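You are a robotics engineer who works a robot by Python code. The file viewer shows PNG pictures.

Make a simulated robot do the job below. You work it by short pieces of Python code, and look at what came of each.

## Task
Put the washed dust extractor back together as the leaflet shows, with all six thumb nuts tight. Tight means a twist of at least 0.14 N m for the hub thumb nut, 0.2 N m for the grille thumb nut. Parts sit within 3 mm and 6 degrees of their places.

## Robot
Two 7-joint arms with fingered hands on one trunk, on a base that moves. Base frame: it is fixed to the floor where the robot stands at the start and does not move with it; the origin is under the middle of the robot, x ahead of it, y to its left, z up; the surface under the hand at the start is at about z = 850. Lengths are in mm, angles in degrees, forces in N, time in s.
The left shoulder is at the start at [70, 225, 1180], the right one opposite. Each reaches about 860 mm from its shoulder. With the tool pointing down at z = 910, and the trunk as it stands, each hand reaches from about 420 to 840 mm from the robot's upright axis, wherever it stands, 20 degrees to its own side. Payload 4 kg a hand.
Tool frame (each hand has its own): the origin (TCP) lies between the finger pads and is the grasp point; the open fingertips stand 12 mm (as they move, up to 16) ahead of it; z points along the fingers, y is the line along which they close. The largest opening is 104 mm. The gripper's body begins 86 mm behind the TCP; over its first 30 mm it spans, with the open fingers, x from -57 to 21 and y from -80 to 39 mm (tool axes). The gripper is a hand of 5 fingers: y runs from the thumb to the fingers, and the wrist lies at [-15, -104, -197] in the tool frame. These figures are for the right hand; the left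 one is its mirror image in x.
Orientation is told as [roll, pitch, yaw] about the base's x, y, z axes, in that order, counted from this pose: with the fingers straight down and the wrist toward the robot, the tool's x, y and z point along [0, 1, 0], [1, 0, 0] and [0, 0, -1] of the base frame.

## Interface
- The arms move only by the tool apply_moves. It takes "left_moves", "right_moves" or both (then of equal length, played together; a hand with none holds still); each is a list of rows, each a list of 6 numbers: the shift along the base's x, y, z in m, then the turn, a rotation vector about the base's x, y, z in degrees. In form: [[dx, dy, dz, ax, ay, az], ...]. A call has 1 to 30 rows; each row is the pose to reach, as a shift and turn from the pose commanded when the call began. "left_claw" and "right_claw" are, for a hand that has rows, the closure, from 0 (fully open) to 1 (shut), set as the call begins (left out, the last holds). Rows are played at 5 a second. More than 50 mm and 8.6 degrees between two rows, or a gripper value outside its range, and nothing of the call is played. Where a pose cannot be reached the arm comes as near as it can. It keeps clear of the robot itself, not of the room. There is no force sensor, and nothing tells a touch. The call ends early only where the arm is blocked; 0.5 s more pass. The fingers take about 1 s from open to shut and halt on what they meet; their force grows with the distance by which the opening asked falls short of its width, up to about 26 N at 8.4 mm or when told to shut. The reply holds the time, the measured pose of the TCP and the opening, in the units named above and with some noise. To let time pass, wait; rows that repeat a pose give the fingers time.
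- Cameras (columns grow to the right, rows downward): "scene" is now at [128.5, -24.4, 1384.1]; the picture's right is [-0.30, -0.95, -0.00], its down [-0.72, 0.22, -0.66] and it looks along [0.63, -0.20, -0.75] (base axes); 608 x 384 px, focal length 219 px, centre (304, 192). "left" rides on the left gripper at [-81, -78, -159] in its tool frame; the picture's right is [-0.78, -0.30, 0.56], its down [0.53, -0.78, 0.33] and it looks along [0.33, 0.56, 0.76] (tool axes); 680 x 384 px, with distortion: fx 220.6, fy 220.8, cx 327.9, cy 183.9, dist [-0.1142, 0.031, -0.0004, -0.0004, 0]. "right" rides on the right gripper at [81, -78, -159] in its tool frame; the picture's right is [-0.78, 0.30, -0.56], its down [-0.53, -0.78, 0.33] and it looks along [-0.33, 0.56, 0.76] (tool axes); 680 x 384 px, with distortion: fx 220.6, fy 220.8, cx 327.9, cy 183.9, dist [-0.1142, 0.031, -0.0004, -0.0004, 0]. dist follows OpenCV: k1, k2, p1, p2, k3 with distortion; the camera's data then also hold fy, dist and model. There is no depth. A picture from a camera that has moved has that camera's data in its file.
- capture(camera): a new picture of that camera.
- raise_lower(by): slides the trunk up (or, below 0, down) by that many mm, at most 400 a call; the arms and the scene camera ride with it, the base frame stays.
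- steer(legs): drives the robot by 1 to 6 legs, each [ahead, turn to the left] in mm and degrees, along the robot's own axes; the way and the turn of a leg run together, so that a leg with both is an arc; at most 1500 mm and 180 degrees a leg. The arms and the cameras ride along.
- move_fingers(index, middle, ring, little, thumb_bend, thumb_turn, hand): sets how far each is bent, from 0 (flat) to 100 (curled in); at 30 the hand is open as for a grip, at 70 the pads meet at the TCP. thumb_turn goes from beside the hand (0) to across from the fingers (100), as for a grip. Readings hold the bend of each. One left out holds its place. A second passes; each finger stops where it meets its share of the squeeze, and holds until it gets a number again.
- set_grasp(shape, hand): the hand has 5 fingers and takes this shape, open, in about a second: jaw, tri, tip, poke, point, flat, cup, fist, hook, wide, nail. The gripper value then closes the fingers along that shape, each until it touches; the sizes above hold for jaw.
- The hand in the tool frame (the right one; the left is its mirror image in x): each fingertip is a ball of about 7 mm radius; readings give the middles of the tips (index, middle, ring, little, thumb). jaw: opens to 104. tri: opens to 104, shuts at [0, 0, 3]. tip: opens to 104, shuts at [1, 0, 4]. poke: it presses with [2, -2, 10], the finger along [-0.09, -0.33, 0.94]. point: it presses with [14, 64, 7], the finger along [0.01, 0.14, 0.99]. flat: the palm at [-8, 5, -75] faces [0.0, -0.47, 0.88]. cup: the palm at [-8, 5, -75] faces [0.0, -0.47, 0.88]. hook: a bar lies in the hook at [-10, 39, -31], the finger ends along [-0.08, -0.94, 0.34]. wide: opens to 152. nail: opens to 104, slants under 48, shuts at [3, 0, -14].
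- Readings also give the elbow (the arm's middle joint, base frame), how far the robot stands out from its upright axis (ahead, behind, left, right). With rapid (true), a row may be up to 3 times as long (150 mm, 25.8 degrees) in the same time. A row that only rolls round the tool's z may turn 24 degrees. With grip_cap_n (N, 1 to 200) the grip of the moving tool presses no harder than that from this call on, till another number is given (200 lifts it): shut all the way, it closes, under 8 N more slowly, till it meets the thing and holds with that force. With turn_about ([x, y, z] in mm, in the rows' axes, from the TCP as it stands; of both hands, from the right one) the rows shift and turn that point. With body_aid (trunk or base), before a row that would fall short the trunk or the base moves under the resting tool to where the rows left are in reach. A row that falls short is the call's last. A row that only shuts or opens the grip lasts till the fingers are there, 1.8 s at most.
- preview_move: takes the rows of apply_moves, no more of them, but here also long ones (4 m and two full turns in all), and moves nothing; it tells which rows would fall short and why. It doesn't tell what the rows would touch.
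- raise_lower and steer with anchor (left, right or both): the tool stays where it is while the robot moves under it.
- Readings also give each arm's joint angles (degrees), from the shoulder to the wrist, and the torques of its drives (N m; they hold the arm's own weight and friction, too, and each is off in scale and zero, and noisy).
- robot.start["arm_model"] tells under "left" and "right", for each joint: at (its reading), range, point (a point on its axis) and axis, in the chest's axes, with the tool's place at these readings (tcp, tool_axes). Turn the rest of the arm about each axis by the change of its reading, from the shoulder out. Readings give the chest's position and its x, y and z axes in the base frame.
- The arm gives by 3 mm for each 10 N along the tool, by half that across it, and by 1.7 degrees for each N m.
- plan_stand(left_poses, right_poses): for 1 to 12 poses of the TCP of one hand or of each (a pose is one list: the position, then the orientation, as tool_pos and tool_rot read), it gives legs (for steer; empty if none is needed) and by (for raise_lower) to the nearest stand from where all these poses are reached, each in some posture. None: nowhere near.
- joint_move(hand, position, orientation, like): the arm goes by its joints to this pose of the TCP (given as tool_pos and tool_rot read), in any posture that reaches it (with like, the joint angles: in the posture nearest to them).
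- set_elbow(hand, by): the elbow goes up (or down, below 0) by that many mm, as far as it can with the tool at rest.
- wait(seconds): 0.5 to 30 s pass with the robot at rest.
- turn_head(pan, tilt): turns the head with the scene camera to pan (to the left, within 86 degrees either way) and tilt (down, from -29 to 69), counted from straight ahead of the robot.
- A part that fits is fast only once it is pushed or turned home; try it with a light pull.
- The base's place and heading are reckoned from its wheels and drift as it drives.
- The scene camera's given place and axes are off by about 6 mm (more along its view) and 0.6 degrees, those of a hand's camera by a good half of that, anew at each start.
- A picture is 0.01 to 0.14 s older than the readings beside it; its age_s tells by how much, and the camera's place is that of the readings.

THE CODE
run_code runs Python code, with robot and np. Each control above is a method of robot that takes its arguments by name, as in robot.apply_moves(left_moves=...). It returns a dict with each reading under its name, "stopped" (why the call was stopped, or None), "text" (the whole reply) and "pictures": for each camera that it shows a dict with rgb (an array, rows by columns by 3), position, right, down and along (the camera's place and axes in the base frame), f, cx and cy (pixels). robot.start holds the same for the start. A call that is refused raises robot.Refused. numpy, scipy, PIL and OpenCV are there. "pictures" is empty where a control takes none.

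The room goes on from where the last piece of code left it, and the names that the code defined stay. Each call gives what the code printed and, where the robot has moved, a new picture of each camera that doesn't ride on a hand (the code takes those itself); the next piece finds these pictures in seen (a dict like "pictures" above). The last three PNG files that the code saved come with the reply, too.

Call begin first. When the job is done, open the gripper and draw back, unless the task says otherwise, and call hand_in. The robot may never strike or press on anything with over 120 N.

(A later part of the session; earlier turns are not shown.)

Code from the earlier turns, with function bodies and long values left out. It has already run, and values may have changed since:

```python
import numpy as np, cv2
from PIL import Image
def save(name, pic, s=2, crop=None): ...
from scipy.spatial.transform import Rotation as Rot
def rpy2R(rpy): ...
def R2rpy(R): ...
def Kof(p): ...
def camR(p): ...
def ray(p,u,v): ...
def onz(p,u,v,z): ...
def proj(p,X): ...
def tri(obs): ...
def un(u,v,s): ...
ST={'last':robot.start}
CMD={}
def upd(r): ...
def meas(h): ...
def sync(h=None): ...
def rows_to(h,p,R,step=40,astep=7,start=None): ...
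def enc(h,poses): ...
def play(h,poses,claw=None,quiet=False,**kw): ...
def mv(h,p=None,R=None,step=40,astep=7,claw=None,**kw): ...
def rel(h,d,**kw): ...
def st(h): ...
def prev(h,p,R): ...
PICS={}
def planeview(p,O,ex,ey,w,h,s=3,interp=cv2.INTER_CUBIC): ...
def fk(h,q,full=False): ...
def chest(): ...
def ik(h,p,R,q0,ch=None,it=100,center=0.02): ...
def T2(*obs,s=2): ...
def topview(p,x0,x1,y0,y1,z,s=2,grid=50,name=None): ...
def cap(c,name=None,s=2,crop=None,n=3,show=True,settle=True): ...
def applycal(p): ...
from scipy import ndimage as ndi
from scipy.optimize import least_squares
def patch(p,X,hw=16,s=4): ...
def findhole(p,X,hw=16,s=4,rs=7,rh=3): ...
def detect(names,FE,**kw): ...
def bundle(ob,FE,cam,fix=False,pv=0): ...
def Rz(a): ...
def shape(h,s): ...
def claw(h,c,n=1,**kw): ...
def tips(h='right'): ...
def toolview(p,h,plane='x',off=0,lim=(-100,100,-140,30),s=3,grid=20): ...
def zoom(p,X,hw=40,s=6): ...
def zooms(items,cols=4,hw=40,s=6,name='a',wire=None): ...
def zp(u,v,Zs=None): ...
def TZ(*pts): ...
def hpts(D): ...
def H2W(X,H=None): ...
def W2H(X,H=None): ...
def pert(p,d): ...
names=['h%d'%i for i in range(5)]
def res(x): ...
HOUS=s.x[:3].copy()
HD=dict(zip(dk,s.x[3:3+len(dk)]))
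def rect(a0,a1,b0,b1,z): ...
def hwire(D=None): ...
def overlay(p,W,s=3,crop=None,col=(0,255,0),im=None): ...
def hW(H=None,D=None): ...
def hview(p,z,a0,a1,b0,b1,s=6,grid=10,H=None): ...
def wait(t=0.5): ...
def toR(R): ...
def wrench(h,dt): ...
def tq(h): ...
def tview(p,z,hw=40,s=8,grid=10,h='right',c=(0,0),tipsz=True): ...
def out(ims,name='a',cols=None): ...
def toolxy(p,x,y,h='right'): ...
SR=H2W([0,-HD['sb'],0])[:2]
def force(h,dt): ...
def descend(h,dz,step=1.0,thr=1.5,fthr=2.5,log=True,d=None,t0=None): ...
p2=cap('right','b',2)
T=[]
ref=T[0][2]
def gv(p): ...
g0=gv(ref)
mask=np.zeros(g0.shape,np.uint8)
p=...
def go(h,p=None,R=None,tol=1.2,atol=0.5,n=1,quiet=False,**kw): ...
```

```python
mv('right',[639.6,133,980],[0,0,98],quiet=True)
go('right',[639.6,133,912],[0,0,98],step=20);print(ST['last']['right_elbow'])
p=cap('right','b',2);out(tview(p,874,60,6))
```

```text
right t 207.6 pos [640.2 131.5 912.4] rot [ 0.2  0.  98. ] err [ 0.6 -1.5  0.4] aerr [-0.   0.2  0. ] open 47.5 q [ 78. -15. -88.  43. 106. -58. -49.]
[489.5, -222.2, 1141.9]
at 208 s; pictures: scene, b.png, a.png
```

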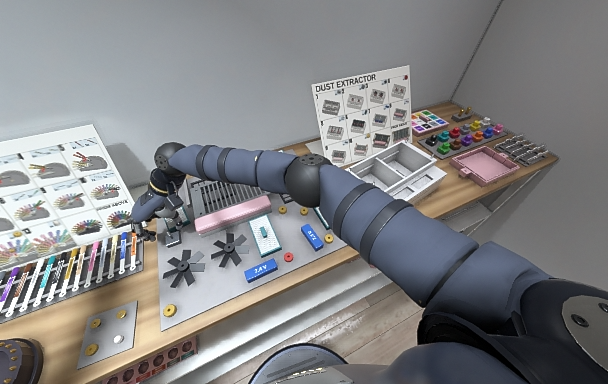

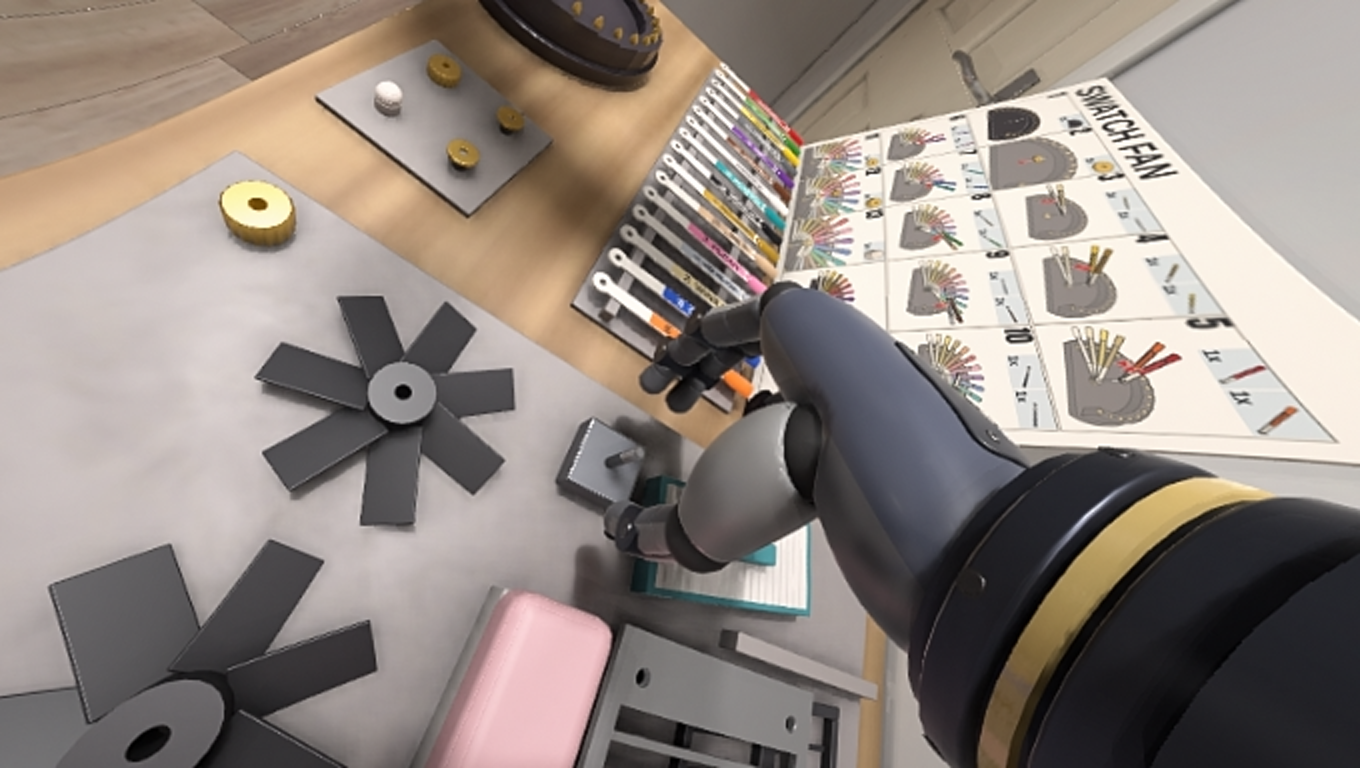

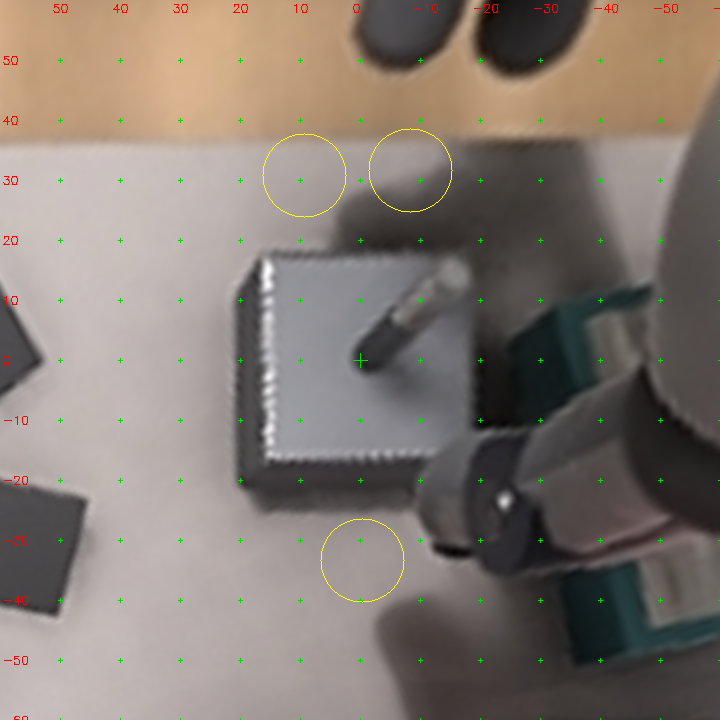

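```python
def shift(h,x,y,z=0,**kw):
    R=CMD[h][1];ey=R[:,1].copy();ey[2]=0;ey/=np.linalg.norm(ey);ex=np.array([-ey[1],ey[0],0])
    return rel(h,ex*x+ey*y+[0,0,z],**kw)
shift('right',-2.5,1.0,-17,step=10)
descend('right',18,6,thr=3,fthr=2.5)
dz=meas('right')[0][2]-872.7;descend('right',dz,dz/3,thr=2,fthr=2)
claw('right',1.0,3,grip_cap_n=10);tips();st('right')
p=cap('right');zb=meas('right')[0][2]
rel('right',[0,0,30],step=10);p2=cap('right');tips()
out([tview(p,874,40),tview(p2,874+meas('right')[0][2]-zb,40)])
```

```text
right t 209.3 pos [642.6 134.8 893.9] rot [ 0.2  0.  98. ] err [ 0.7  0.5 -1.1] aerr [-0.   0.2  0. ] open 47.5 q [ 76. -17. -88.  39. 106. -58. -52.]
p [642.5 133.8 887.7] e [-0.1 -1.  -0.2] F [-0.2 -0.3  0.3] op 47.5
p [642.  133.  881.7] e [-0.6 -1.8 -0.2] F [ 0.1 -0.8  1.5] op 47.5
p [642.2 132.9 875.6] e [-0.4 -1.9 -0.3] F [ 0.5 -1.   0.8] op 47.5
p [642.1 133.  875.6] e [-0.1  0.1  1. ] F [0.1 0.1 0.2] op 47.5
p [641.9 132.4 873.6] e [-0.3 -0.5 -0.1] F [0.1 0.2 0.1] op 47.5
p [642.7 133.4 872.4] e [ 0.5  0.5 -0.3] F [-0.2 -0.3  0.2] op 47.5
tri open 30.8 bend [58.0, 58.0, 100.0, 100.0, 58.0, 100.0] tips [[7.5, 22.9, 4.8], [-9.1, 21.9, 3.9], [-24.7, -6.9, -62.8], [-36.5, -7.4, -68.7], [0.3, -24.1, 3.0]]
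right t 214.3 pos [642.8 133.5 872.4] rot [ 0.2  0.  98. ] err [ 0.9 -0.8 -1.7] aerr [-0.   0.2  0. ] open 30.8 q [ 74. -18. -88.  37. 105. -57. -54.]
right t 215.9 pos [641.4 135.  904. ] rot [ 0.2  0.  98. ] err [-0.5  0.7 -0.1] aerr [-0.   0.2  0. ] open 30.8 q [ 78. -16. -89.  41. 107. -57. -50.]
tri open 30.8 bend [58.0, 58.0, 100.0, 100.0, 58.0, 100.0] tips [[7.5, 22.9, 4.8], [-9.1, 21.9, 3.9], [-24.9, -5.5, -65.2], [-37.6, -6.3, -69.1], [0.3, -24.1, 3.0]]
at 216 s; pictures: scene, a.png
```

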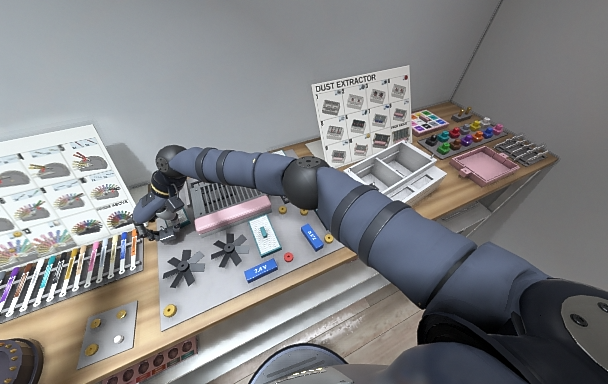

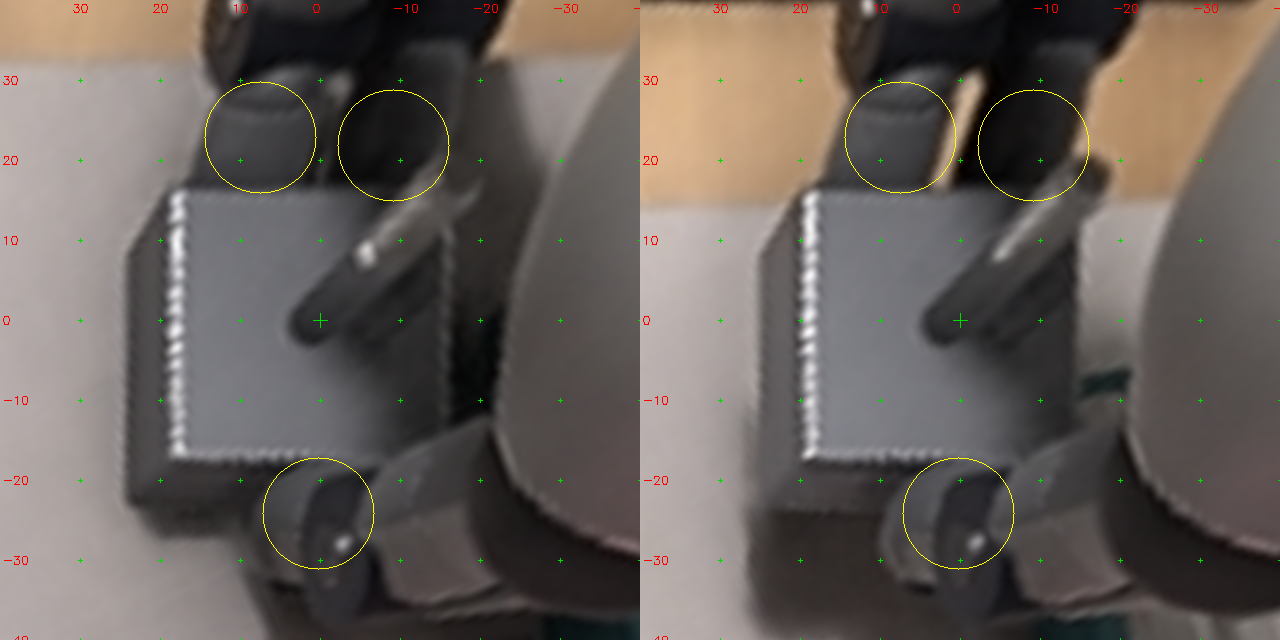

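```python
rel('right',[0,0,110],quiet=True)
mv('right',[620,-250,1020],[0,0,0],quiet=True)
yw=HOUS[2]-90;ex=rpy2R([0,0,yw])[:,0]
mv('right',[*(SR-2.2*ex[:2]),1010],[0,0,yw],quiet=True)
go('right',[*(SR-2.2*ex[:2]),960],[0,0,yw],step=20);tips()
p=cap('right','b',2)
out([tview(p,meas('right')[0][2]+1.6,40),tview(p,HD['zs'],40)])
```

```text
right t 226.2 pos [ 682.6 -624.1  961.1] rot [  0.1  -0.1 -72.5] err [ 0.1 -0.3  1.1] aerr [-0.1 -0.1 -0.1] open 29.1 q [ 102.   63. -114.   85.   59.  -81.  100.]
tri open 29.1 bend [61.0, 57.0, 100.0, 100.0, 59.0, 100.0] tips [[8.0, 18.6, 4.2], [-9.3, 23.2, 3.9], [-24.9, -5.5, -65.2], [-37.6, -6.3, -69.1], [-0.8, -22.1, 3.1]]
at 227 s; pictures: scene, b.png, a.png
```

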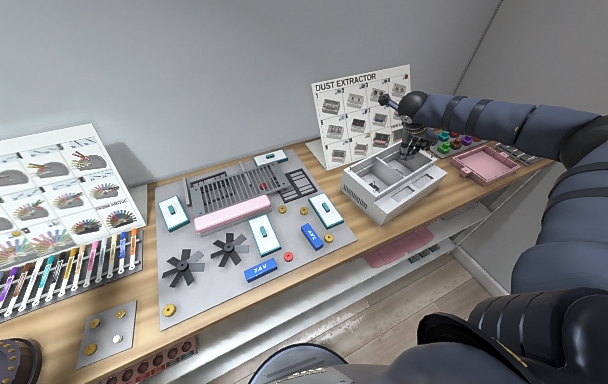

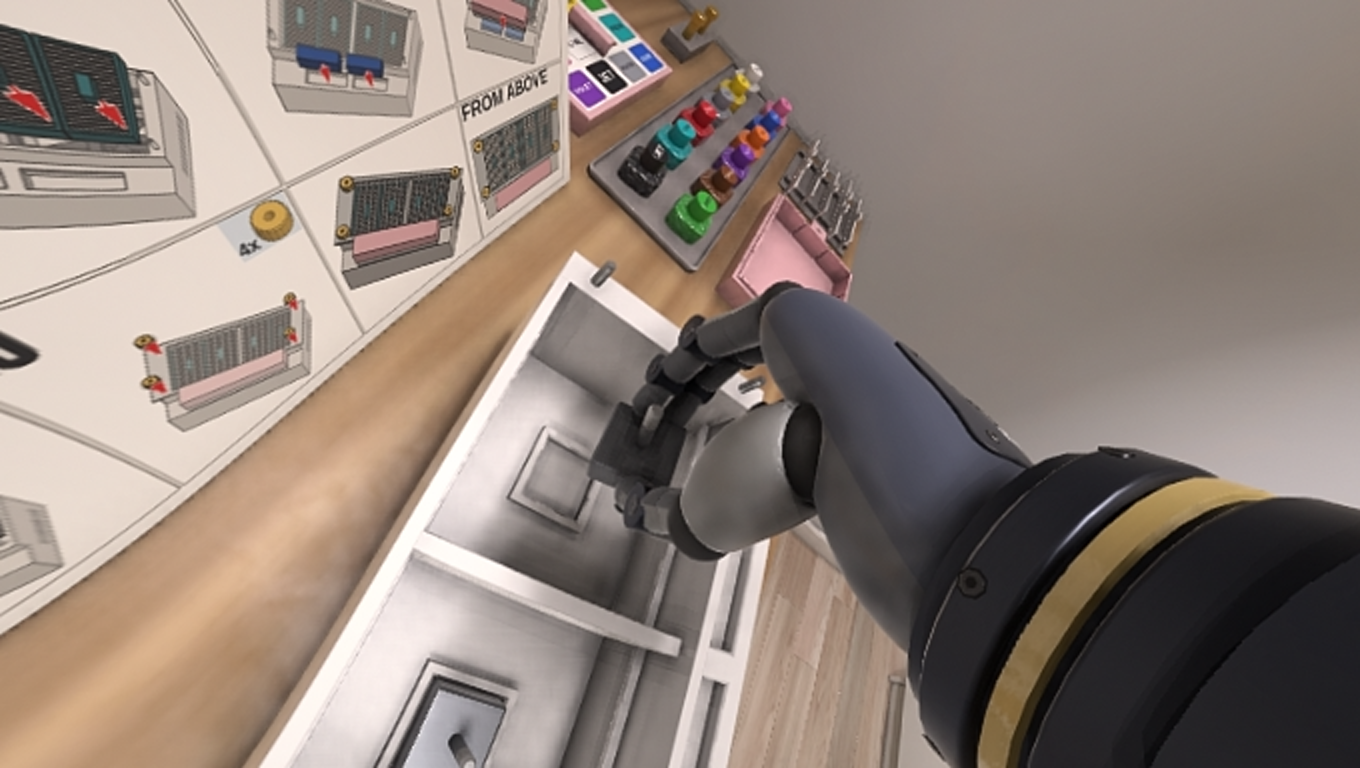

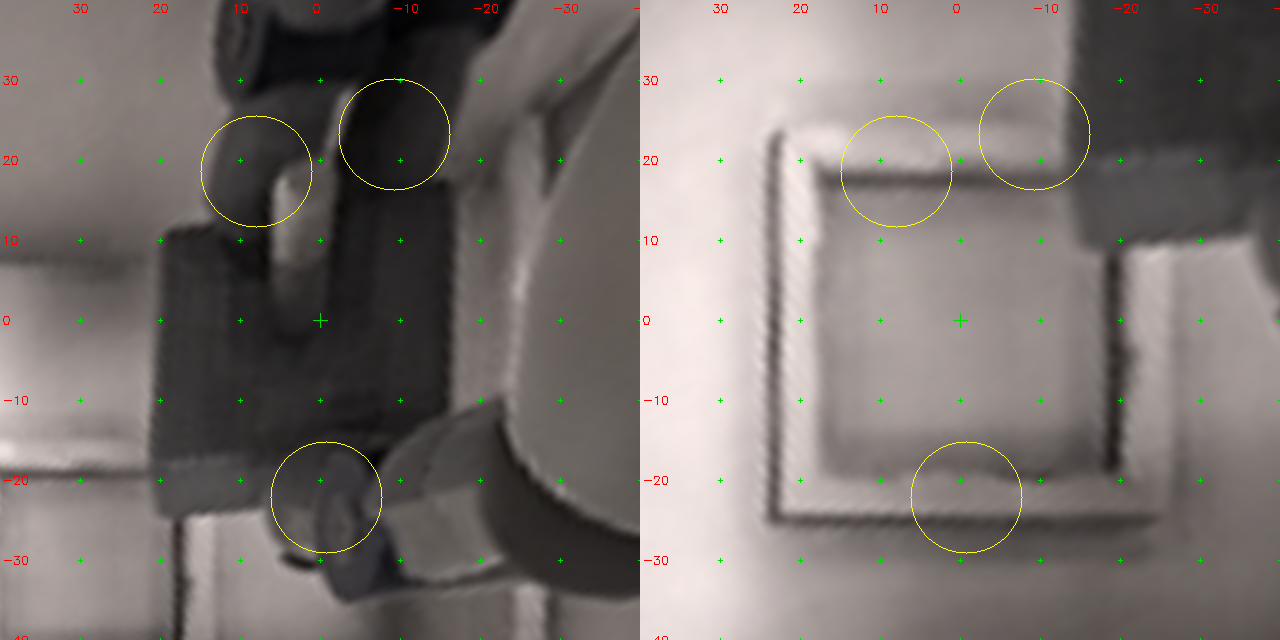

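```python
def hedges(D=None,which=('rim','in','seat','div','shelf','pock')):
    g=D or HD;E=[]
    if 'rim' in which: E+=rect(-g['ra'],g['ra'],-g['rb'],g['rb'],g['zt'])
    if 'in' in which: E+=rect(-g['ia'],g['ia'],-g['ib'],g['ib'],g['zt'])
    for s in(1,-1):
        if 'div' in which: E+=[(np.array([-g['ia'],s*g['db'],g['zd']]),np.array([g['ia'],s*g['db'],g['zd']]))]
        if 'pock' in which: E+=rect(-g['pa1'],-g['pa0'],s*g['pb0'],s*g['pb1'],g['zsh'])
    if 'shelf' in which: E+=rect(-g['sa'],-g['ra'],-g['rb'],g['rb'],g['zsh'])[:2]
    return E
HANDPOLY=np.array([(296,305),(285,280),(300,240),(315,175),(330,150),(385,135),(470,165),(560,215),(680,240),(680,384),(450,384),(430,320),(350,300)])
def edgefit(p,E,H,rng=(4,2,1.5),maskpoly=HANDPOLY,dz=False,show=None,thr=6):
    g=ndi.gaussian_filter(p['rgb'].astype(float),(0.5,0.5,0));H=np.array(list(H[:3])+[0.]) 
    P=[];Tn=[]
    for a,b in E:
        L=np.linalg.norm(b-a);n=max(2,int(L/3))
        for t in (np.arange(n)+.5)/n: P.append(a+(b-a)*t);Tn.append((b-a)/L)
    P=np.array(P);Tn=np.array(Tn)
    f=lambda X,H:H2W(X,H)+[0,0,H[3]]
    for R_ in rng:
        W=f(P,H);c=(W-p['position'])@camR(p);uv=proj(p,W);t=proj(p,f(P+Tn,H))-uv;t/=np.linalg.norm(t,axis=1)[:,None];n=np.c_[-t[:,1],t[:,0]]
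        ok=(c[:,2]>1)&(np.hypot(c[:,0],c[:,1])<2*c[:,2])&(uv[:,0]>5)&(uv[:,0]<675)&(uv[:,1]>5)&(uv[:,1]<379)
        mp=maskpoly if p.get('cam','right')=='right' else np.c_[656-maskpoly[:,0],maskpoly[:,1]]
        ok&=np.array([cv2.pointPolygonTest(mp.astype(np.int32),(float(a),float(b)),False)<0 for a,b in uv])
        ss=np.arange(-R_-.5,R_+.51,0.25);S=uv[:,None]+n[:,None]*ss[None,:,None]
        I=np.stack([ndi.map_coordinates(g[...,k],[S[...,1],S[...,0]],order=1,mode='nearest') for k in range(3)],-1)
        G=np.linalg.norm(I[:,4:]-I[:,:-4],axis=2)/1.73;sg=ss[2:-2]
        k=(G*np.exp(-(sg/(2*R_))**2)).argmax(1);gm=G[np.arange(len(k)),k];ok&=(gm>thr)&(k>0)&(k<len(sg)-1)
        tg=uv+n*sg[k][:,None]
        def res(x):
            Hh=np.r_[x[:3],x[3] if dz else 0]
            return np.r_[((proj(p,f(P[ok],Hh))-tg[ok])*n[ok]).sum(1),x[3]*0.1]
        s=least_squares(res,H,loss='cauchy',f_scale=0.4);H=s.x
    r=s.fun[:-1]
    print('fit',np.round(H,2).tolist(),'n',ok.sum(),'inl',(np.abs(r)<0.6).sum(),'med',round(np.median(np.abs(r)),2))
    if show: Image.fromarray(overlay(p,[(f(a,H),f(b,H)) for a,b in hwire()],3,(60,40,520,384))).save(show+'.png')
    return H
print(HOUS)
for n in names: edgefit(PICS[n],hedges(),HOUS,dz=True)
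edgefit(T[0][2],hedges(),HOUS,dz=True)
H1=edgefit(p,hedges(),HOUS,rng=(7,4,2,1.5),dz=True,show='a')
```

```text
[ 664.4 -559.5   17.6]
fit [664.12, -560.0, 17.56, 1.48] n 766 inl 648 med 0.25
fit [665.54, -558.76, 17.46, 1.15] n 703 inl 586 med 0.25
fit [664.19, -559.71, 17.54, 1.25] n 764 inl 644 med 0.25
fit [663.45, -559.15, 17.48, 0.08] n 573 inl 446 med 0.26
fit [665.99, -558.46, 17.7, 0.75] n 422 inl 403 med 0.25
fit [664.08, -560.07, 17.62, 1.98] n 410 inl 361 med 0.25
fit [662.05, -560.07, 17.62, 0.64] n 302 inl 259 med 0.25
at 227 s; pictures: a.png
```

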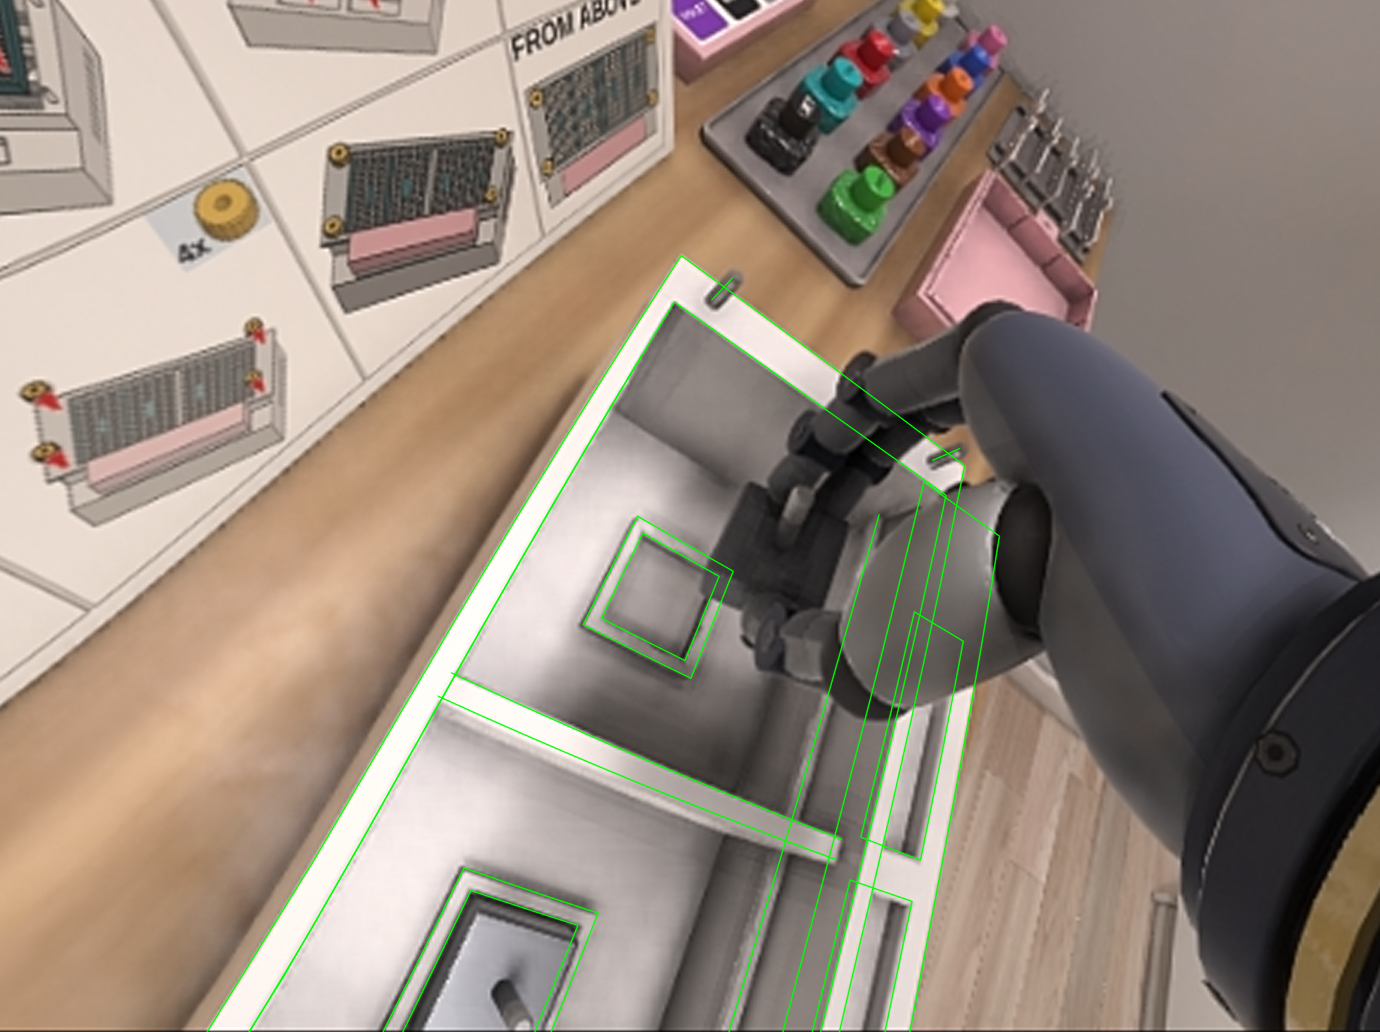

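```python
shift('right',-2.5,0,-10,quiet=True)
hit=descend('right',56,8,thr=3.5,fthr=3)
p=cap('right','b',2);tips()
out([tview(p,meas('right')[0][2]+1.6,40),tview(p,HD['zs'],40)])
```

```text
p [ 680.3 -626.2  941.5] e [-0.5 -0.7 -0.9] F [ 1.2 -0.1 -1.1] op 29.2
p [ 679.4 -625.   933. ] e [-1.4  0.5 -1.4] F [0.5 0.1 0.1] op 27.3
p [ 680.7 -624.2  924.9] e [-0.1  1.3 -1.5] F [0.1 0.3 0. ] op 27.2
p [ 681.1 -624.7  918.1] e [ 0.3  0.8 -0.3] F [-0.5  0.8  0.6] op 28.0
p [ 679.5 -624.   910.8] e [-1.3  1.5  0.4] F [ 1.1  0.3 -0.8] op 28.0
p [ 680.2 -625.   901.9] e [-0.6  0.5 -0.5] F [0.3 0.1 0.2] op 28.1
p [ 680.5 -623.8  895.6] e [-0.3  1.7  1.2] F [-1.1  1.7  2.3] op 28.0
tri open 28.0 bend [63.0, 58.0, 100.0, 100.0, 59.0, 100.0] tips [[8.5, 17.5, 3.1], [-9.0, 22.1, 4.6], [-24.9, -5.5, -65.2], [-37.6, -6.3, -69.1], [-1.0, -23.0, 3.3]]
at 233 s; pictures: scene, b.png, a.png
```

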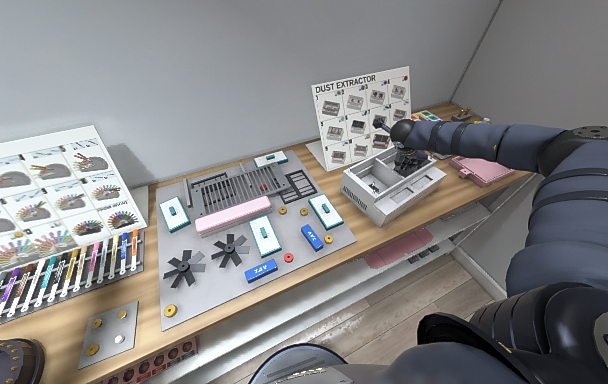

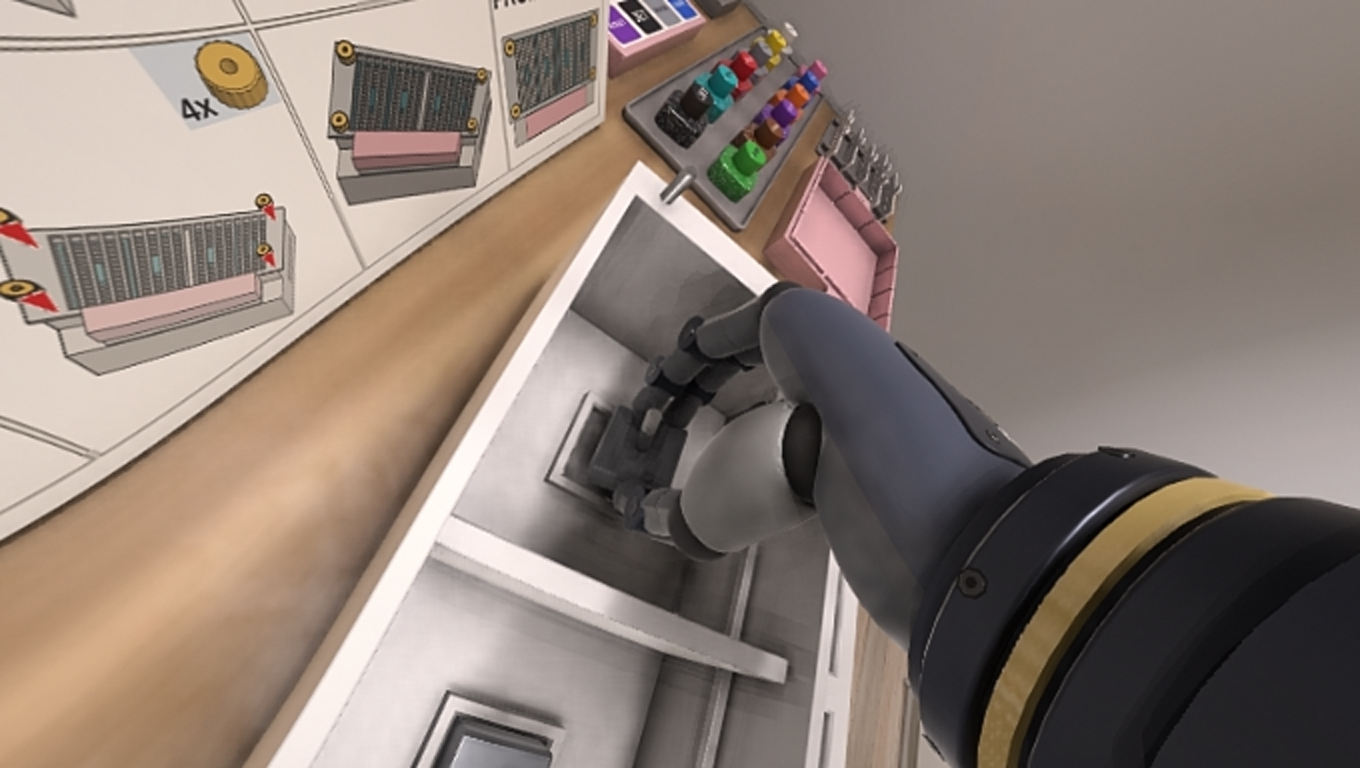

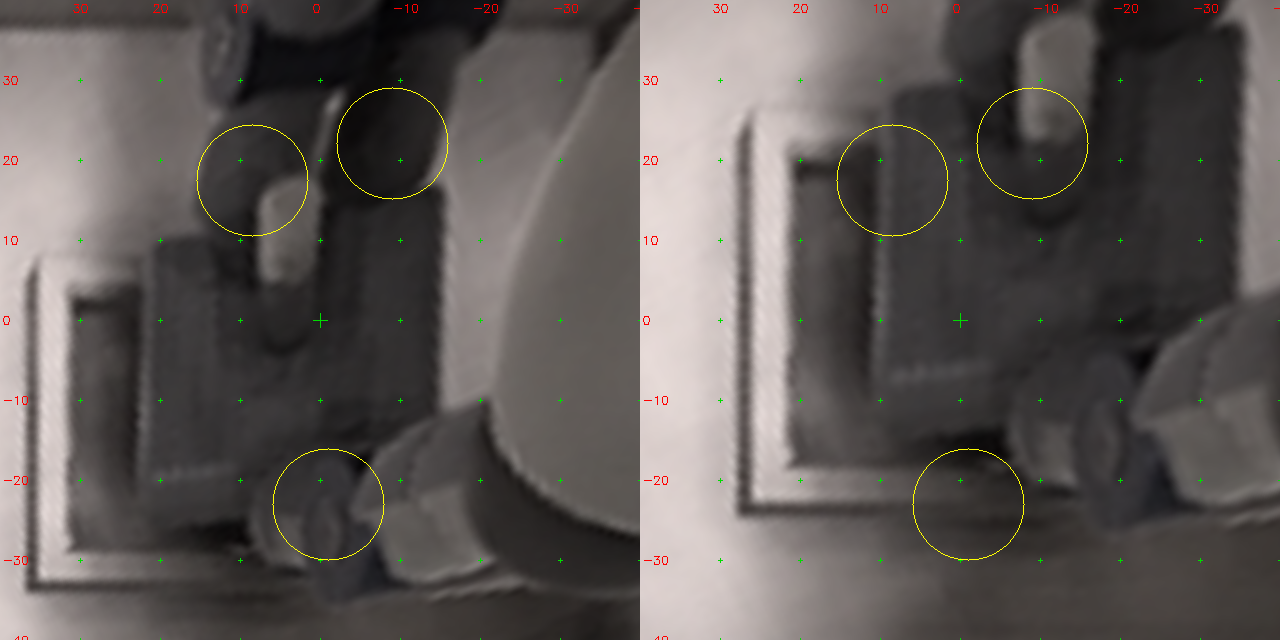

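```python
shift('right',2,1.0,-2,quiet=True)
hit=descend('right',14,2,thr=2.5,fthr=3.5)
p=cap('right','b',2);tips();st('right')
out([tview(p,meas('right')[0][2],40),tview(p,HD['zs'],40)])
```

```text
p [ 681.3 -625.   892. ] e [-1.3 -0.9  0.2] F [-0.3  0.5  0.6] op 29.3
p [ 682.  -625.9  889. ] e [-0.6 -1.8 -0.8] F [-2.3  1.5  2.6] op 29.2
p [ 682.1 -623.   889.4] e [-0.5  1.1  1.6] F [-1.4  0.5  3.6] op 29.3
contact at [ 682.1 -623.   889.4] F [-1.4  0.5  3.6] e [-0.5  1.1  1.6]
tri open 29.7 bend [63.0, 59.0, 100.0, 100.0, 58.0, 100.0] tips [[7.9, 18.2, 3.2], [-9.0, 22.1, 4.6], [-24.9, -5.5, -65.2], [-37.6, -6.3, -69.1], [-1.2, -23.5, 3.0]]
right t 235.0 pos [ 682.2 -622.9  889.4] rot [  0.3  -0.1 -72.4] err [-0.1  2.   3.4] aerr [-0.  -0.3  0. ] open 29.7 q [  92.   61. -115.   82.   55.  -73.  106.]
at 235 s; pictures: scene, b.png, a.png
```

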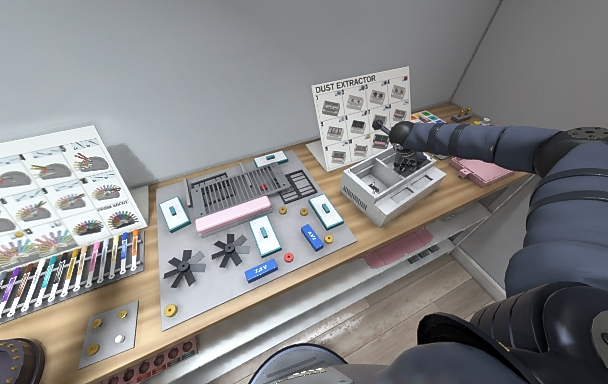

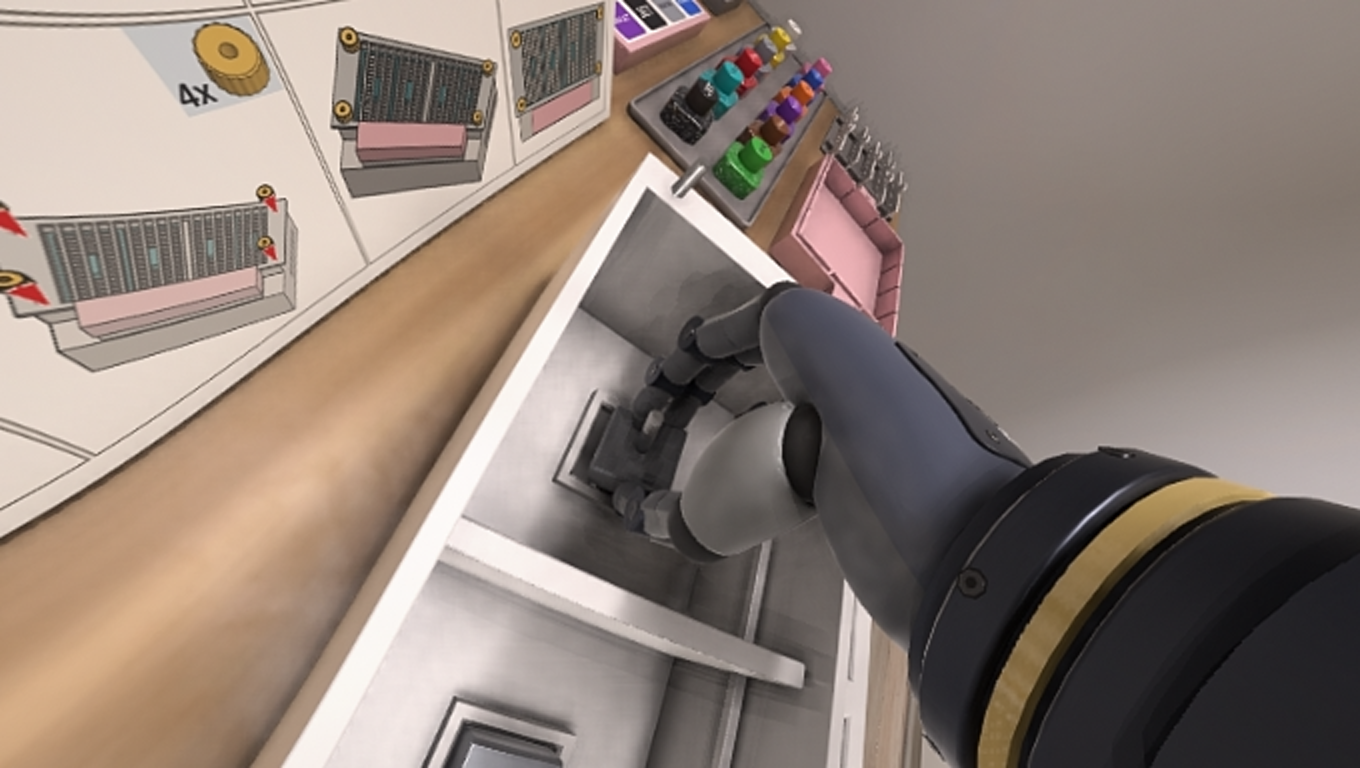

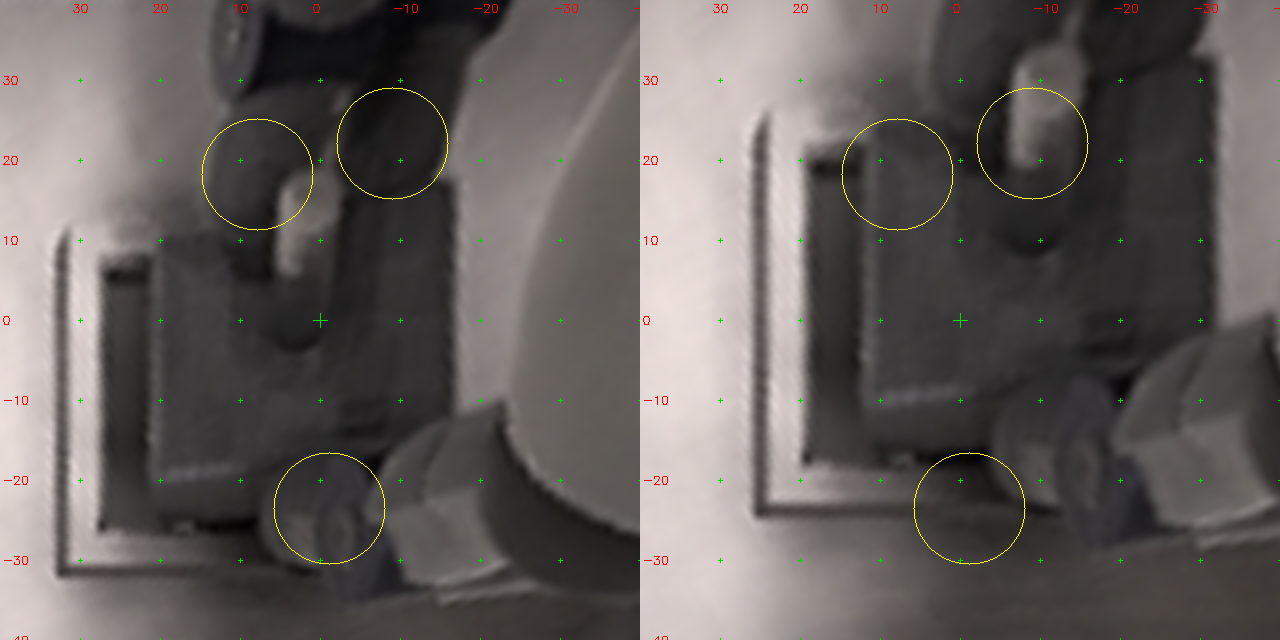

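```python
shift('right',0,0,4,quiet=True);shift('right',5,0.5,0,quiet=True)
hit=descend('right',6,1.5,thr=2.0,fthr=3.0)
p=cap('right');st('right')
rel('right',[0,0,1],quiet=True)
claw('right',0.60,3);tips()
p1=cap('right')
rel('right',[0,0,45],step=15)
p2=cap('right','b',2)
out([tview(p,HD['zs'],40),tview(p1,875,40),tview(p2,875,40)])
```

```text
p [ 685.8 -623.1  891.7] e [-0.2 -0.2  1.1] F [-0.5  0.4  1.6] op 29.7
p [ 686.  -624.2  890.1] e [ 0.  -1.3  1. ] F [-1.8  0.6  3.6] op 28.6
contact at [ 686.  -624.2  890.1] F [-1.8  0.6  3.6] e [ 0.  -1.3  1. ]
right t 237.6 pos [ 686.  -624.2  890. ] rot [  0.1  -0.2 -72.5] err [-1.2 -0.3  3. ] aerr [-0.2 -0.2 -0.1] open 28.1 q [  92.   60. -115.   81.   56.  -73.  105.]
tri open 42.4 bend [54.0, 54.0, 96.0, 96.0, 53.0, 100.0] tips [[8.1, 27.2, 4.3], [-8.7, 27.5, 4.0], [-25.2, -7.0, -56.6], [-35.9, -7.8, -61.4], [-0.1, -28.3, 3.4]]
right t 241.3 pos [ 686.3 -624.   933.2] rot [  0.2  -0.1 -72.5] err [-0.9 -0.1  0.2] aerr [-0.  -0.2 -0.1] open 43.2 q [ 100.   61. -117.   83.   59.  -77.  102.]
at 242 s; pictures: scene, b.png, a.png
```

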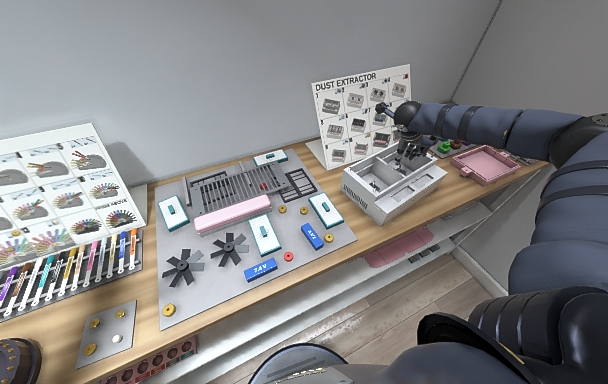

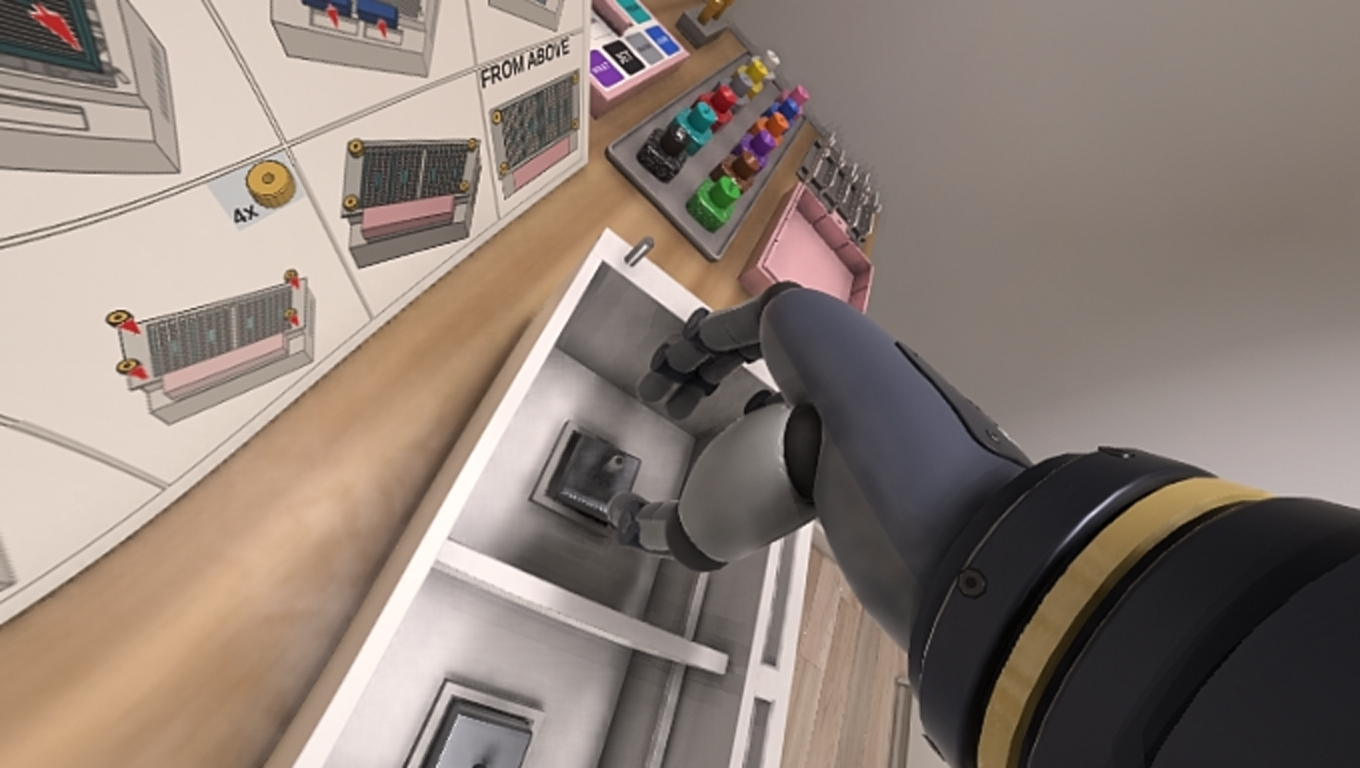

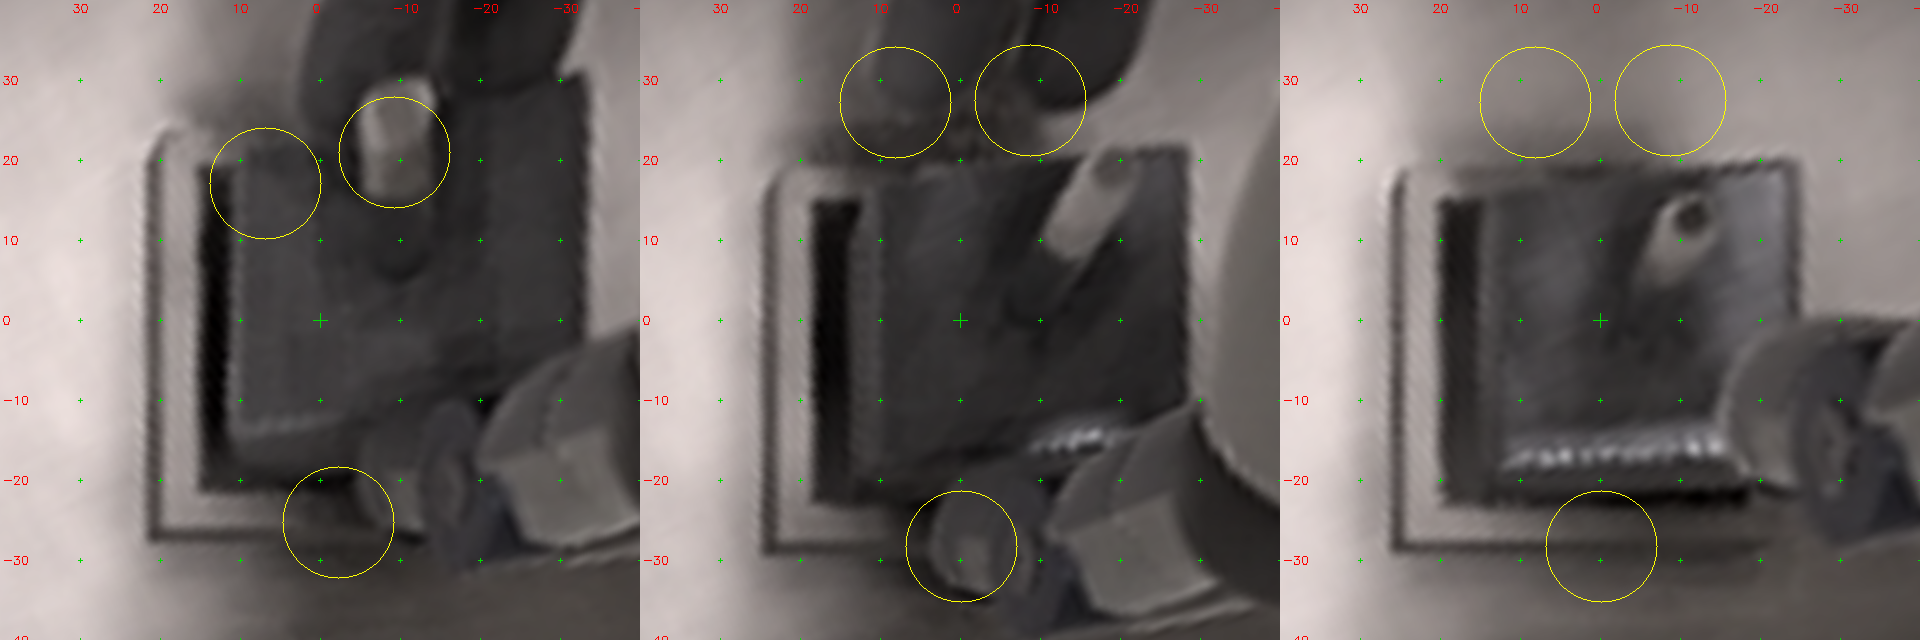

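```python
shift('right',-3.5,-1,-35,step=12,quiet=True)
hit=descend('right',21,3,thr=2.5,fthr=3.0,log=False);st('right')
p=cap('right')
claw('right',0.75,3,grip_cap_n=5);tips()
p1=cap('right')
out([tview(p,875,40),tview(p1,875,40)])
```

```text
right t 247.3 pos [ 682.  -624.6  877.3] rot [  0.1  -0.3 -72.5] err [-1.6 -0.6  0.3] aerr [-0.3 -0.2 -0.1] open 42.4 q [  93.   60. -118.   81.   56.  -72.  107.]
tri open 31.8 bend [58.0, 57.0, 97.0, 98.0, 57.0, 100.0] tips [[9.0, 21.9, 4.2], [-7.4, 24.1, 3.8], [-25.2, -7.1, -59.9], [-35.6, -8.0, -64.5], [0.4, -24.4, 2.2]]
at 249 s; pictures: scene, a.png
```

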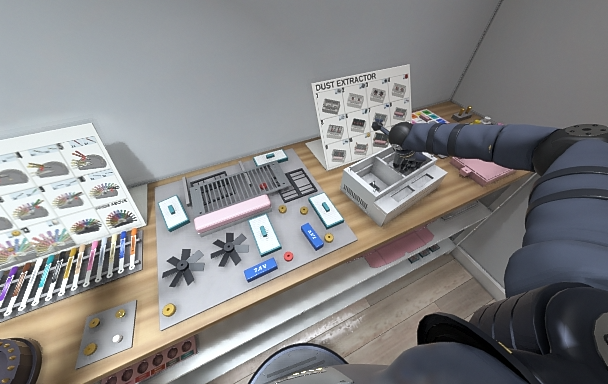

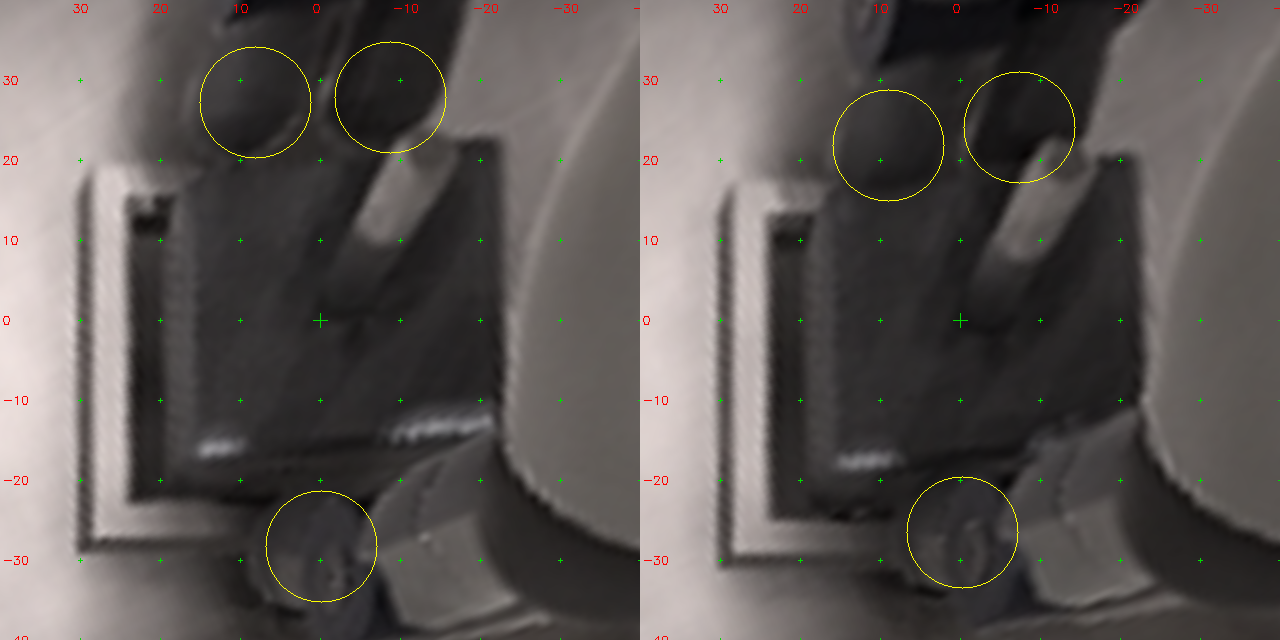

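```python
for i in range(3): shift('right',1.7,0,0,quiet=True)
p=cap('right');st('right')
claw('right',0.60,3);tips()
p1=cap('right')
shift('right',-1,0,0,quiet=True)
rel('right',[0,0,55],step=15)
p2=cap('right','b',2)
out([tview(p,875,40),tview(p1,875,40),tview(p2,875,40)])
```

```text
right t 251.5 pos [ 686.1 -623.6  878.6] rot [  0.   -0.2 -72.7] err [-2.3 -1.1  1.6] aerr [-0.2 -0.1 -0.3] open 31.3 q [  93.   59. -117.   80.   57.  -72.  106.]
tri open 42.6 bend [55.0, 54.0, 100.0, 100.0, 53.0, 100.0] tips [[9.0, 27.1, 4.9], [-7.6, 28.1, 4.3], [-25.1, -5.4, -64.1], [-37.2, -6.1, -69.0], [-1.2, -31.1, 2.6]]
right t 255.2 pos [ 686.3 -623.1  933.9] rot [  0.1  -0.2 -72.5] err [-1.2 -0.3  1.9] aerr [-0.2 -0.2 -0.1] open 42.2 q [  98.   62. -115.   84.   58.  -78.  102.]
at 256 s; pictures: scene, b.png, a.png
```

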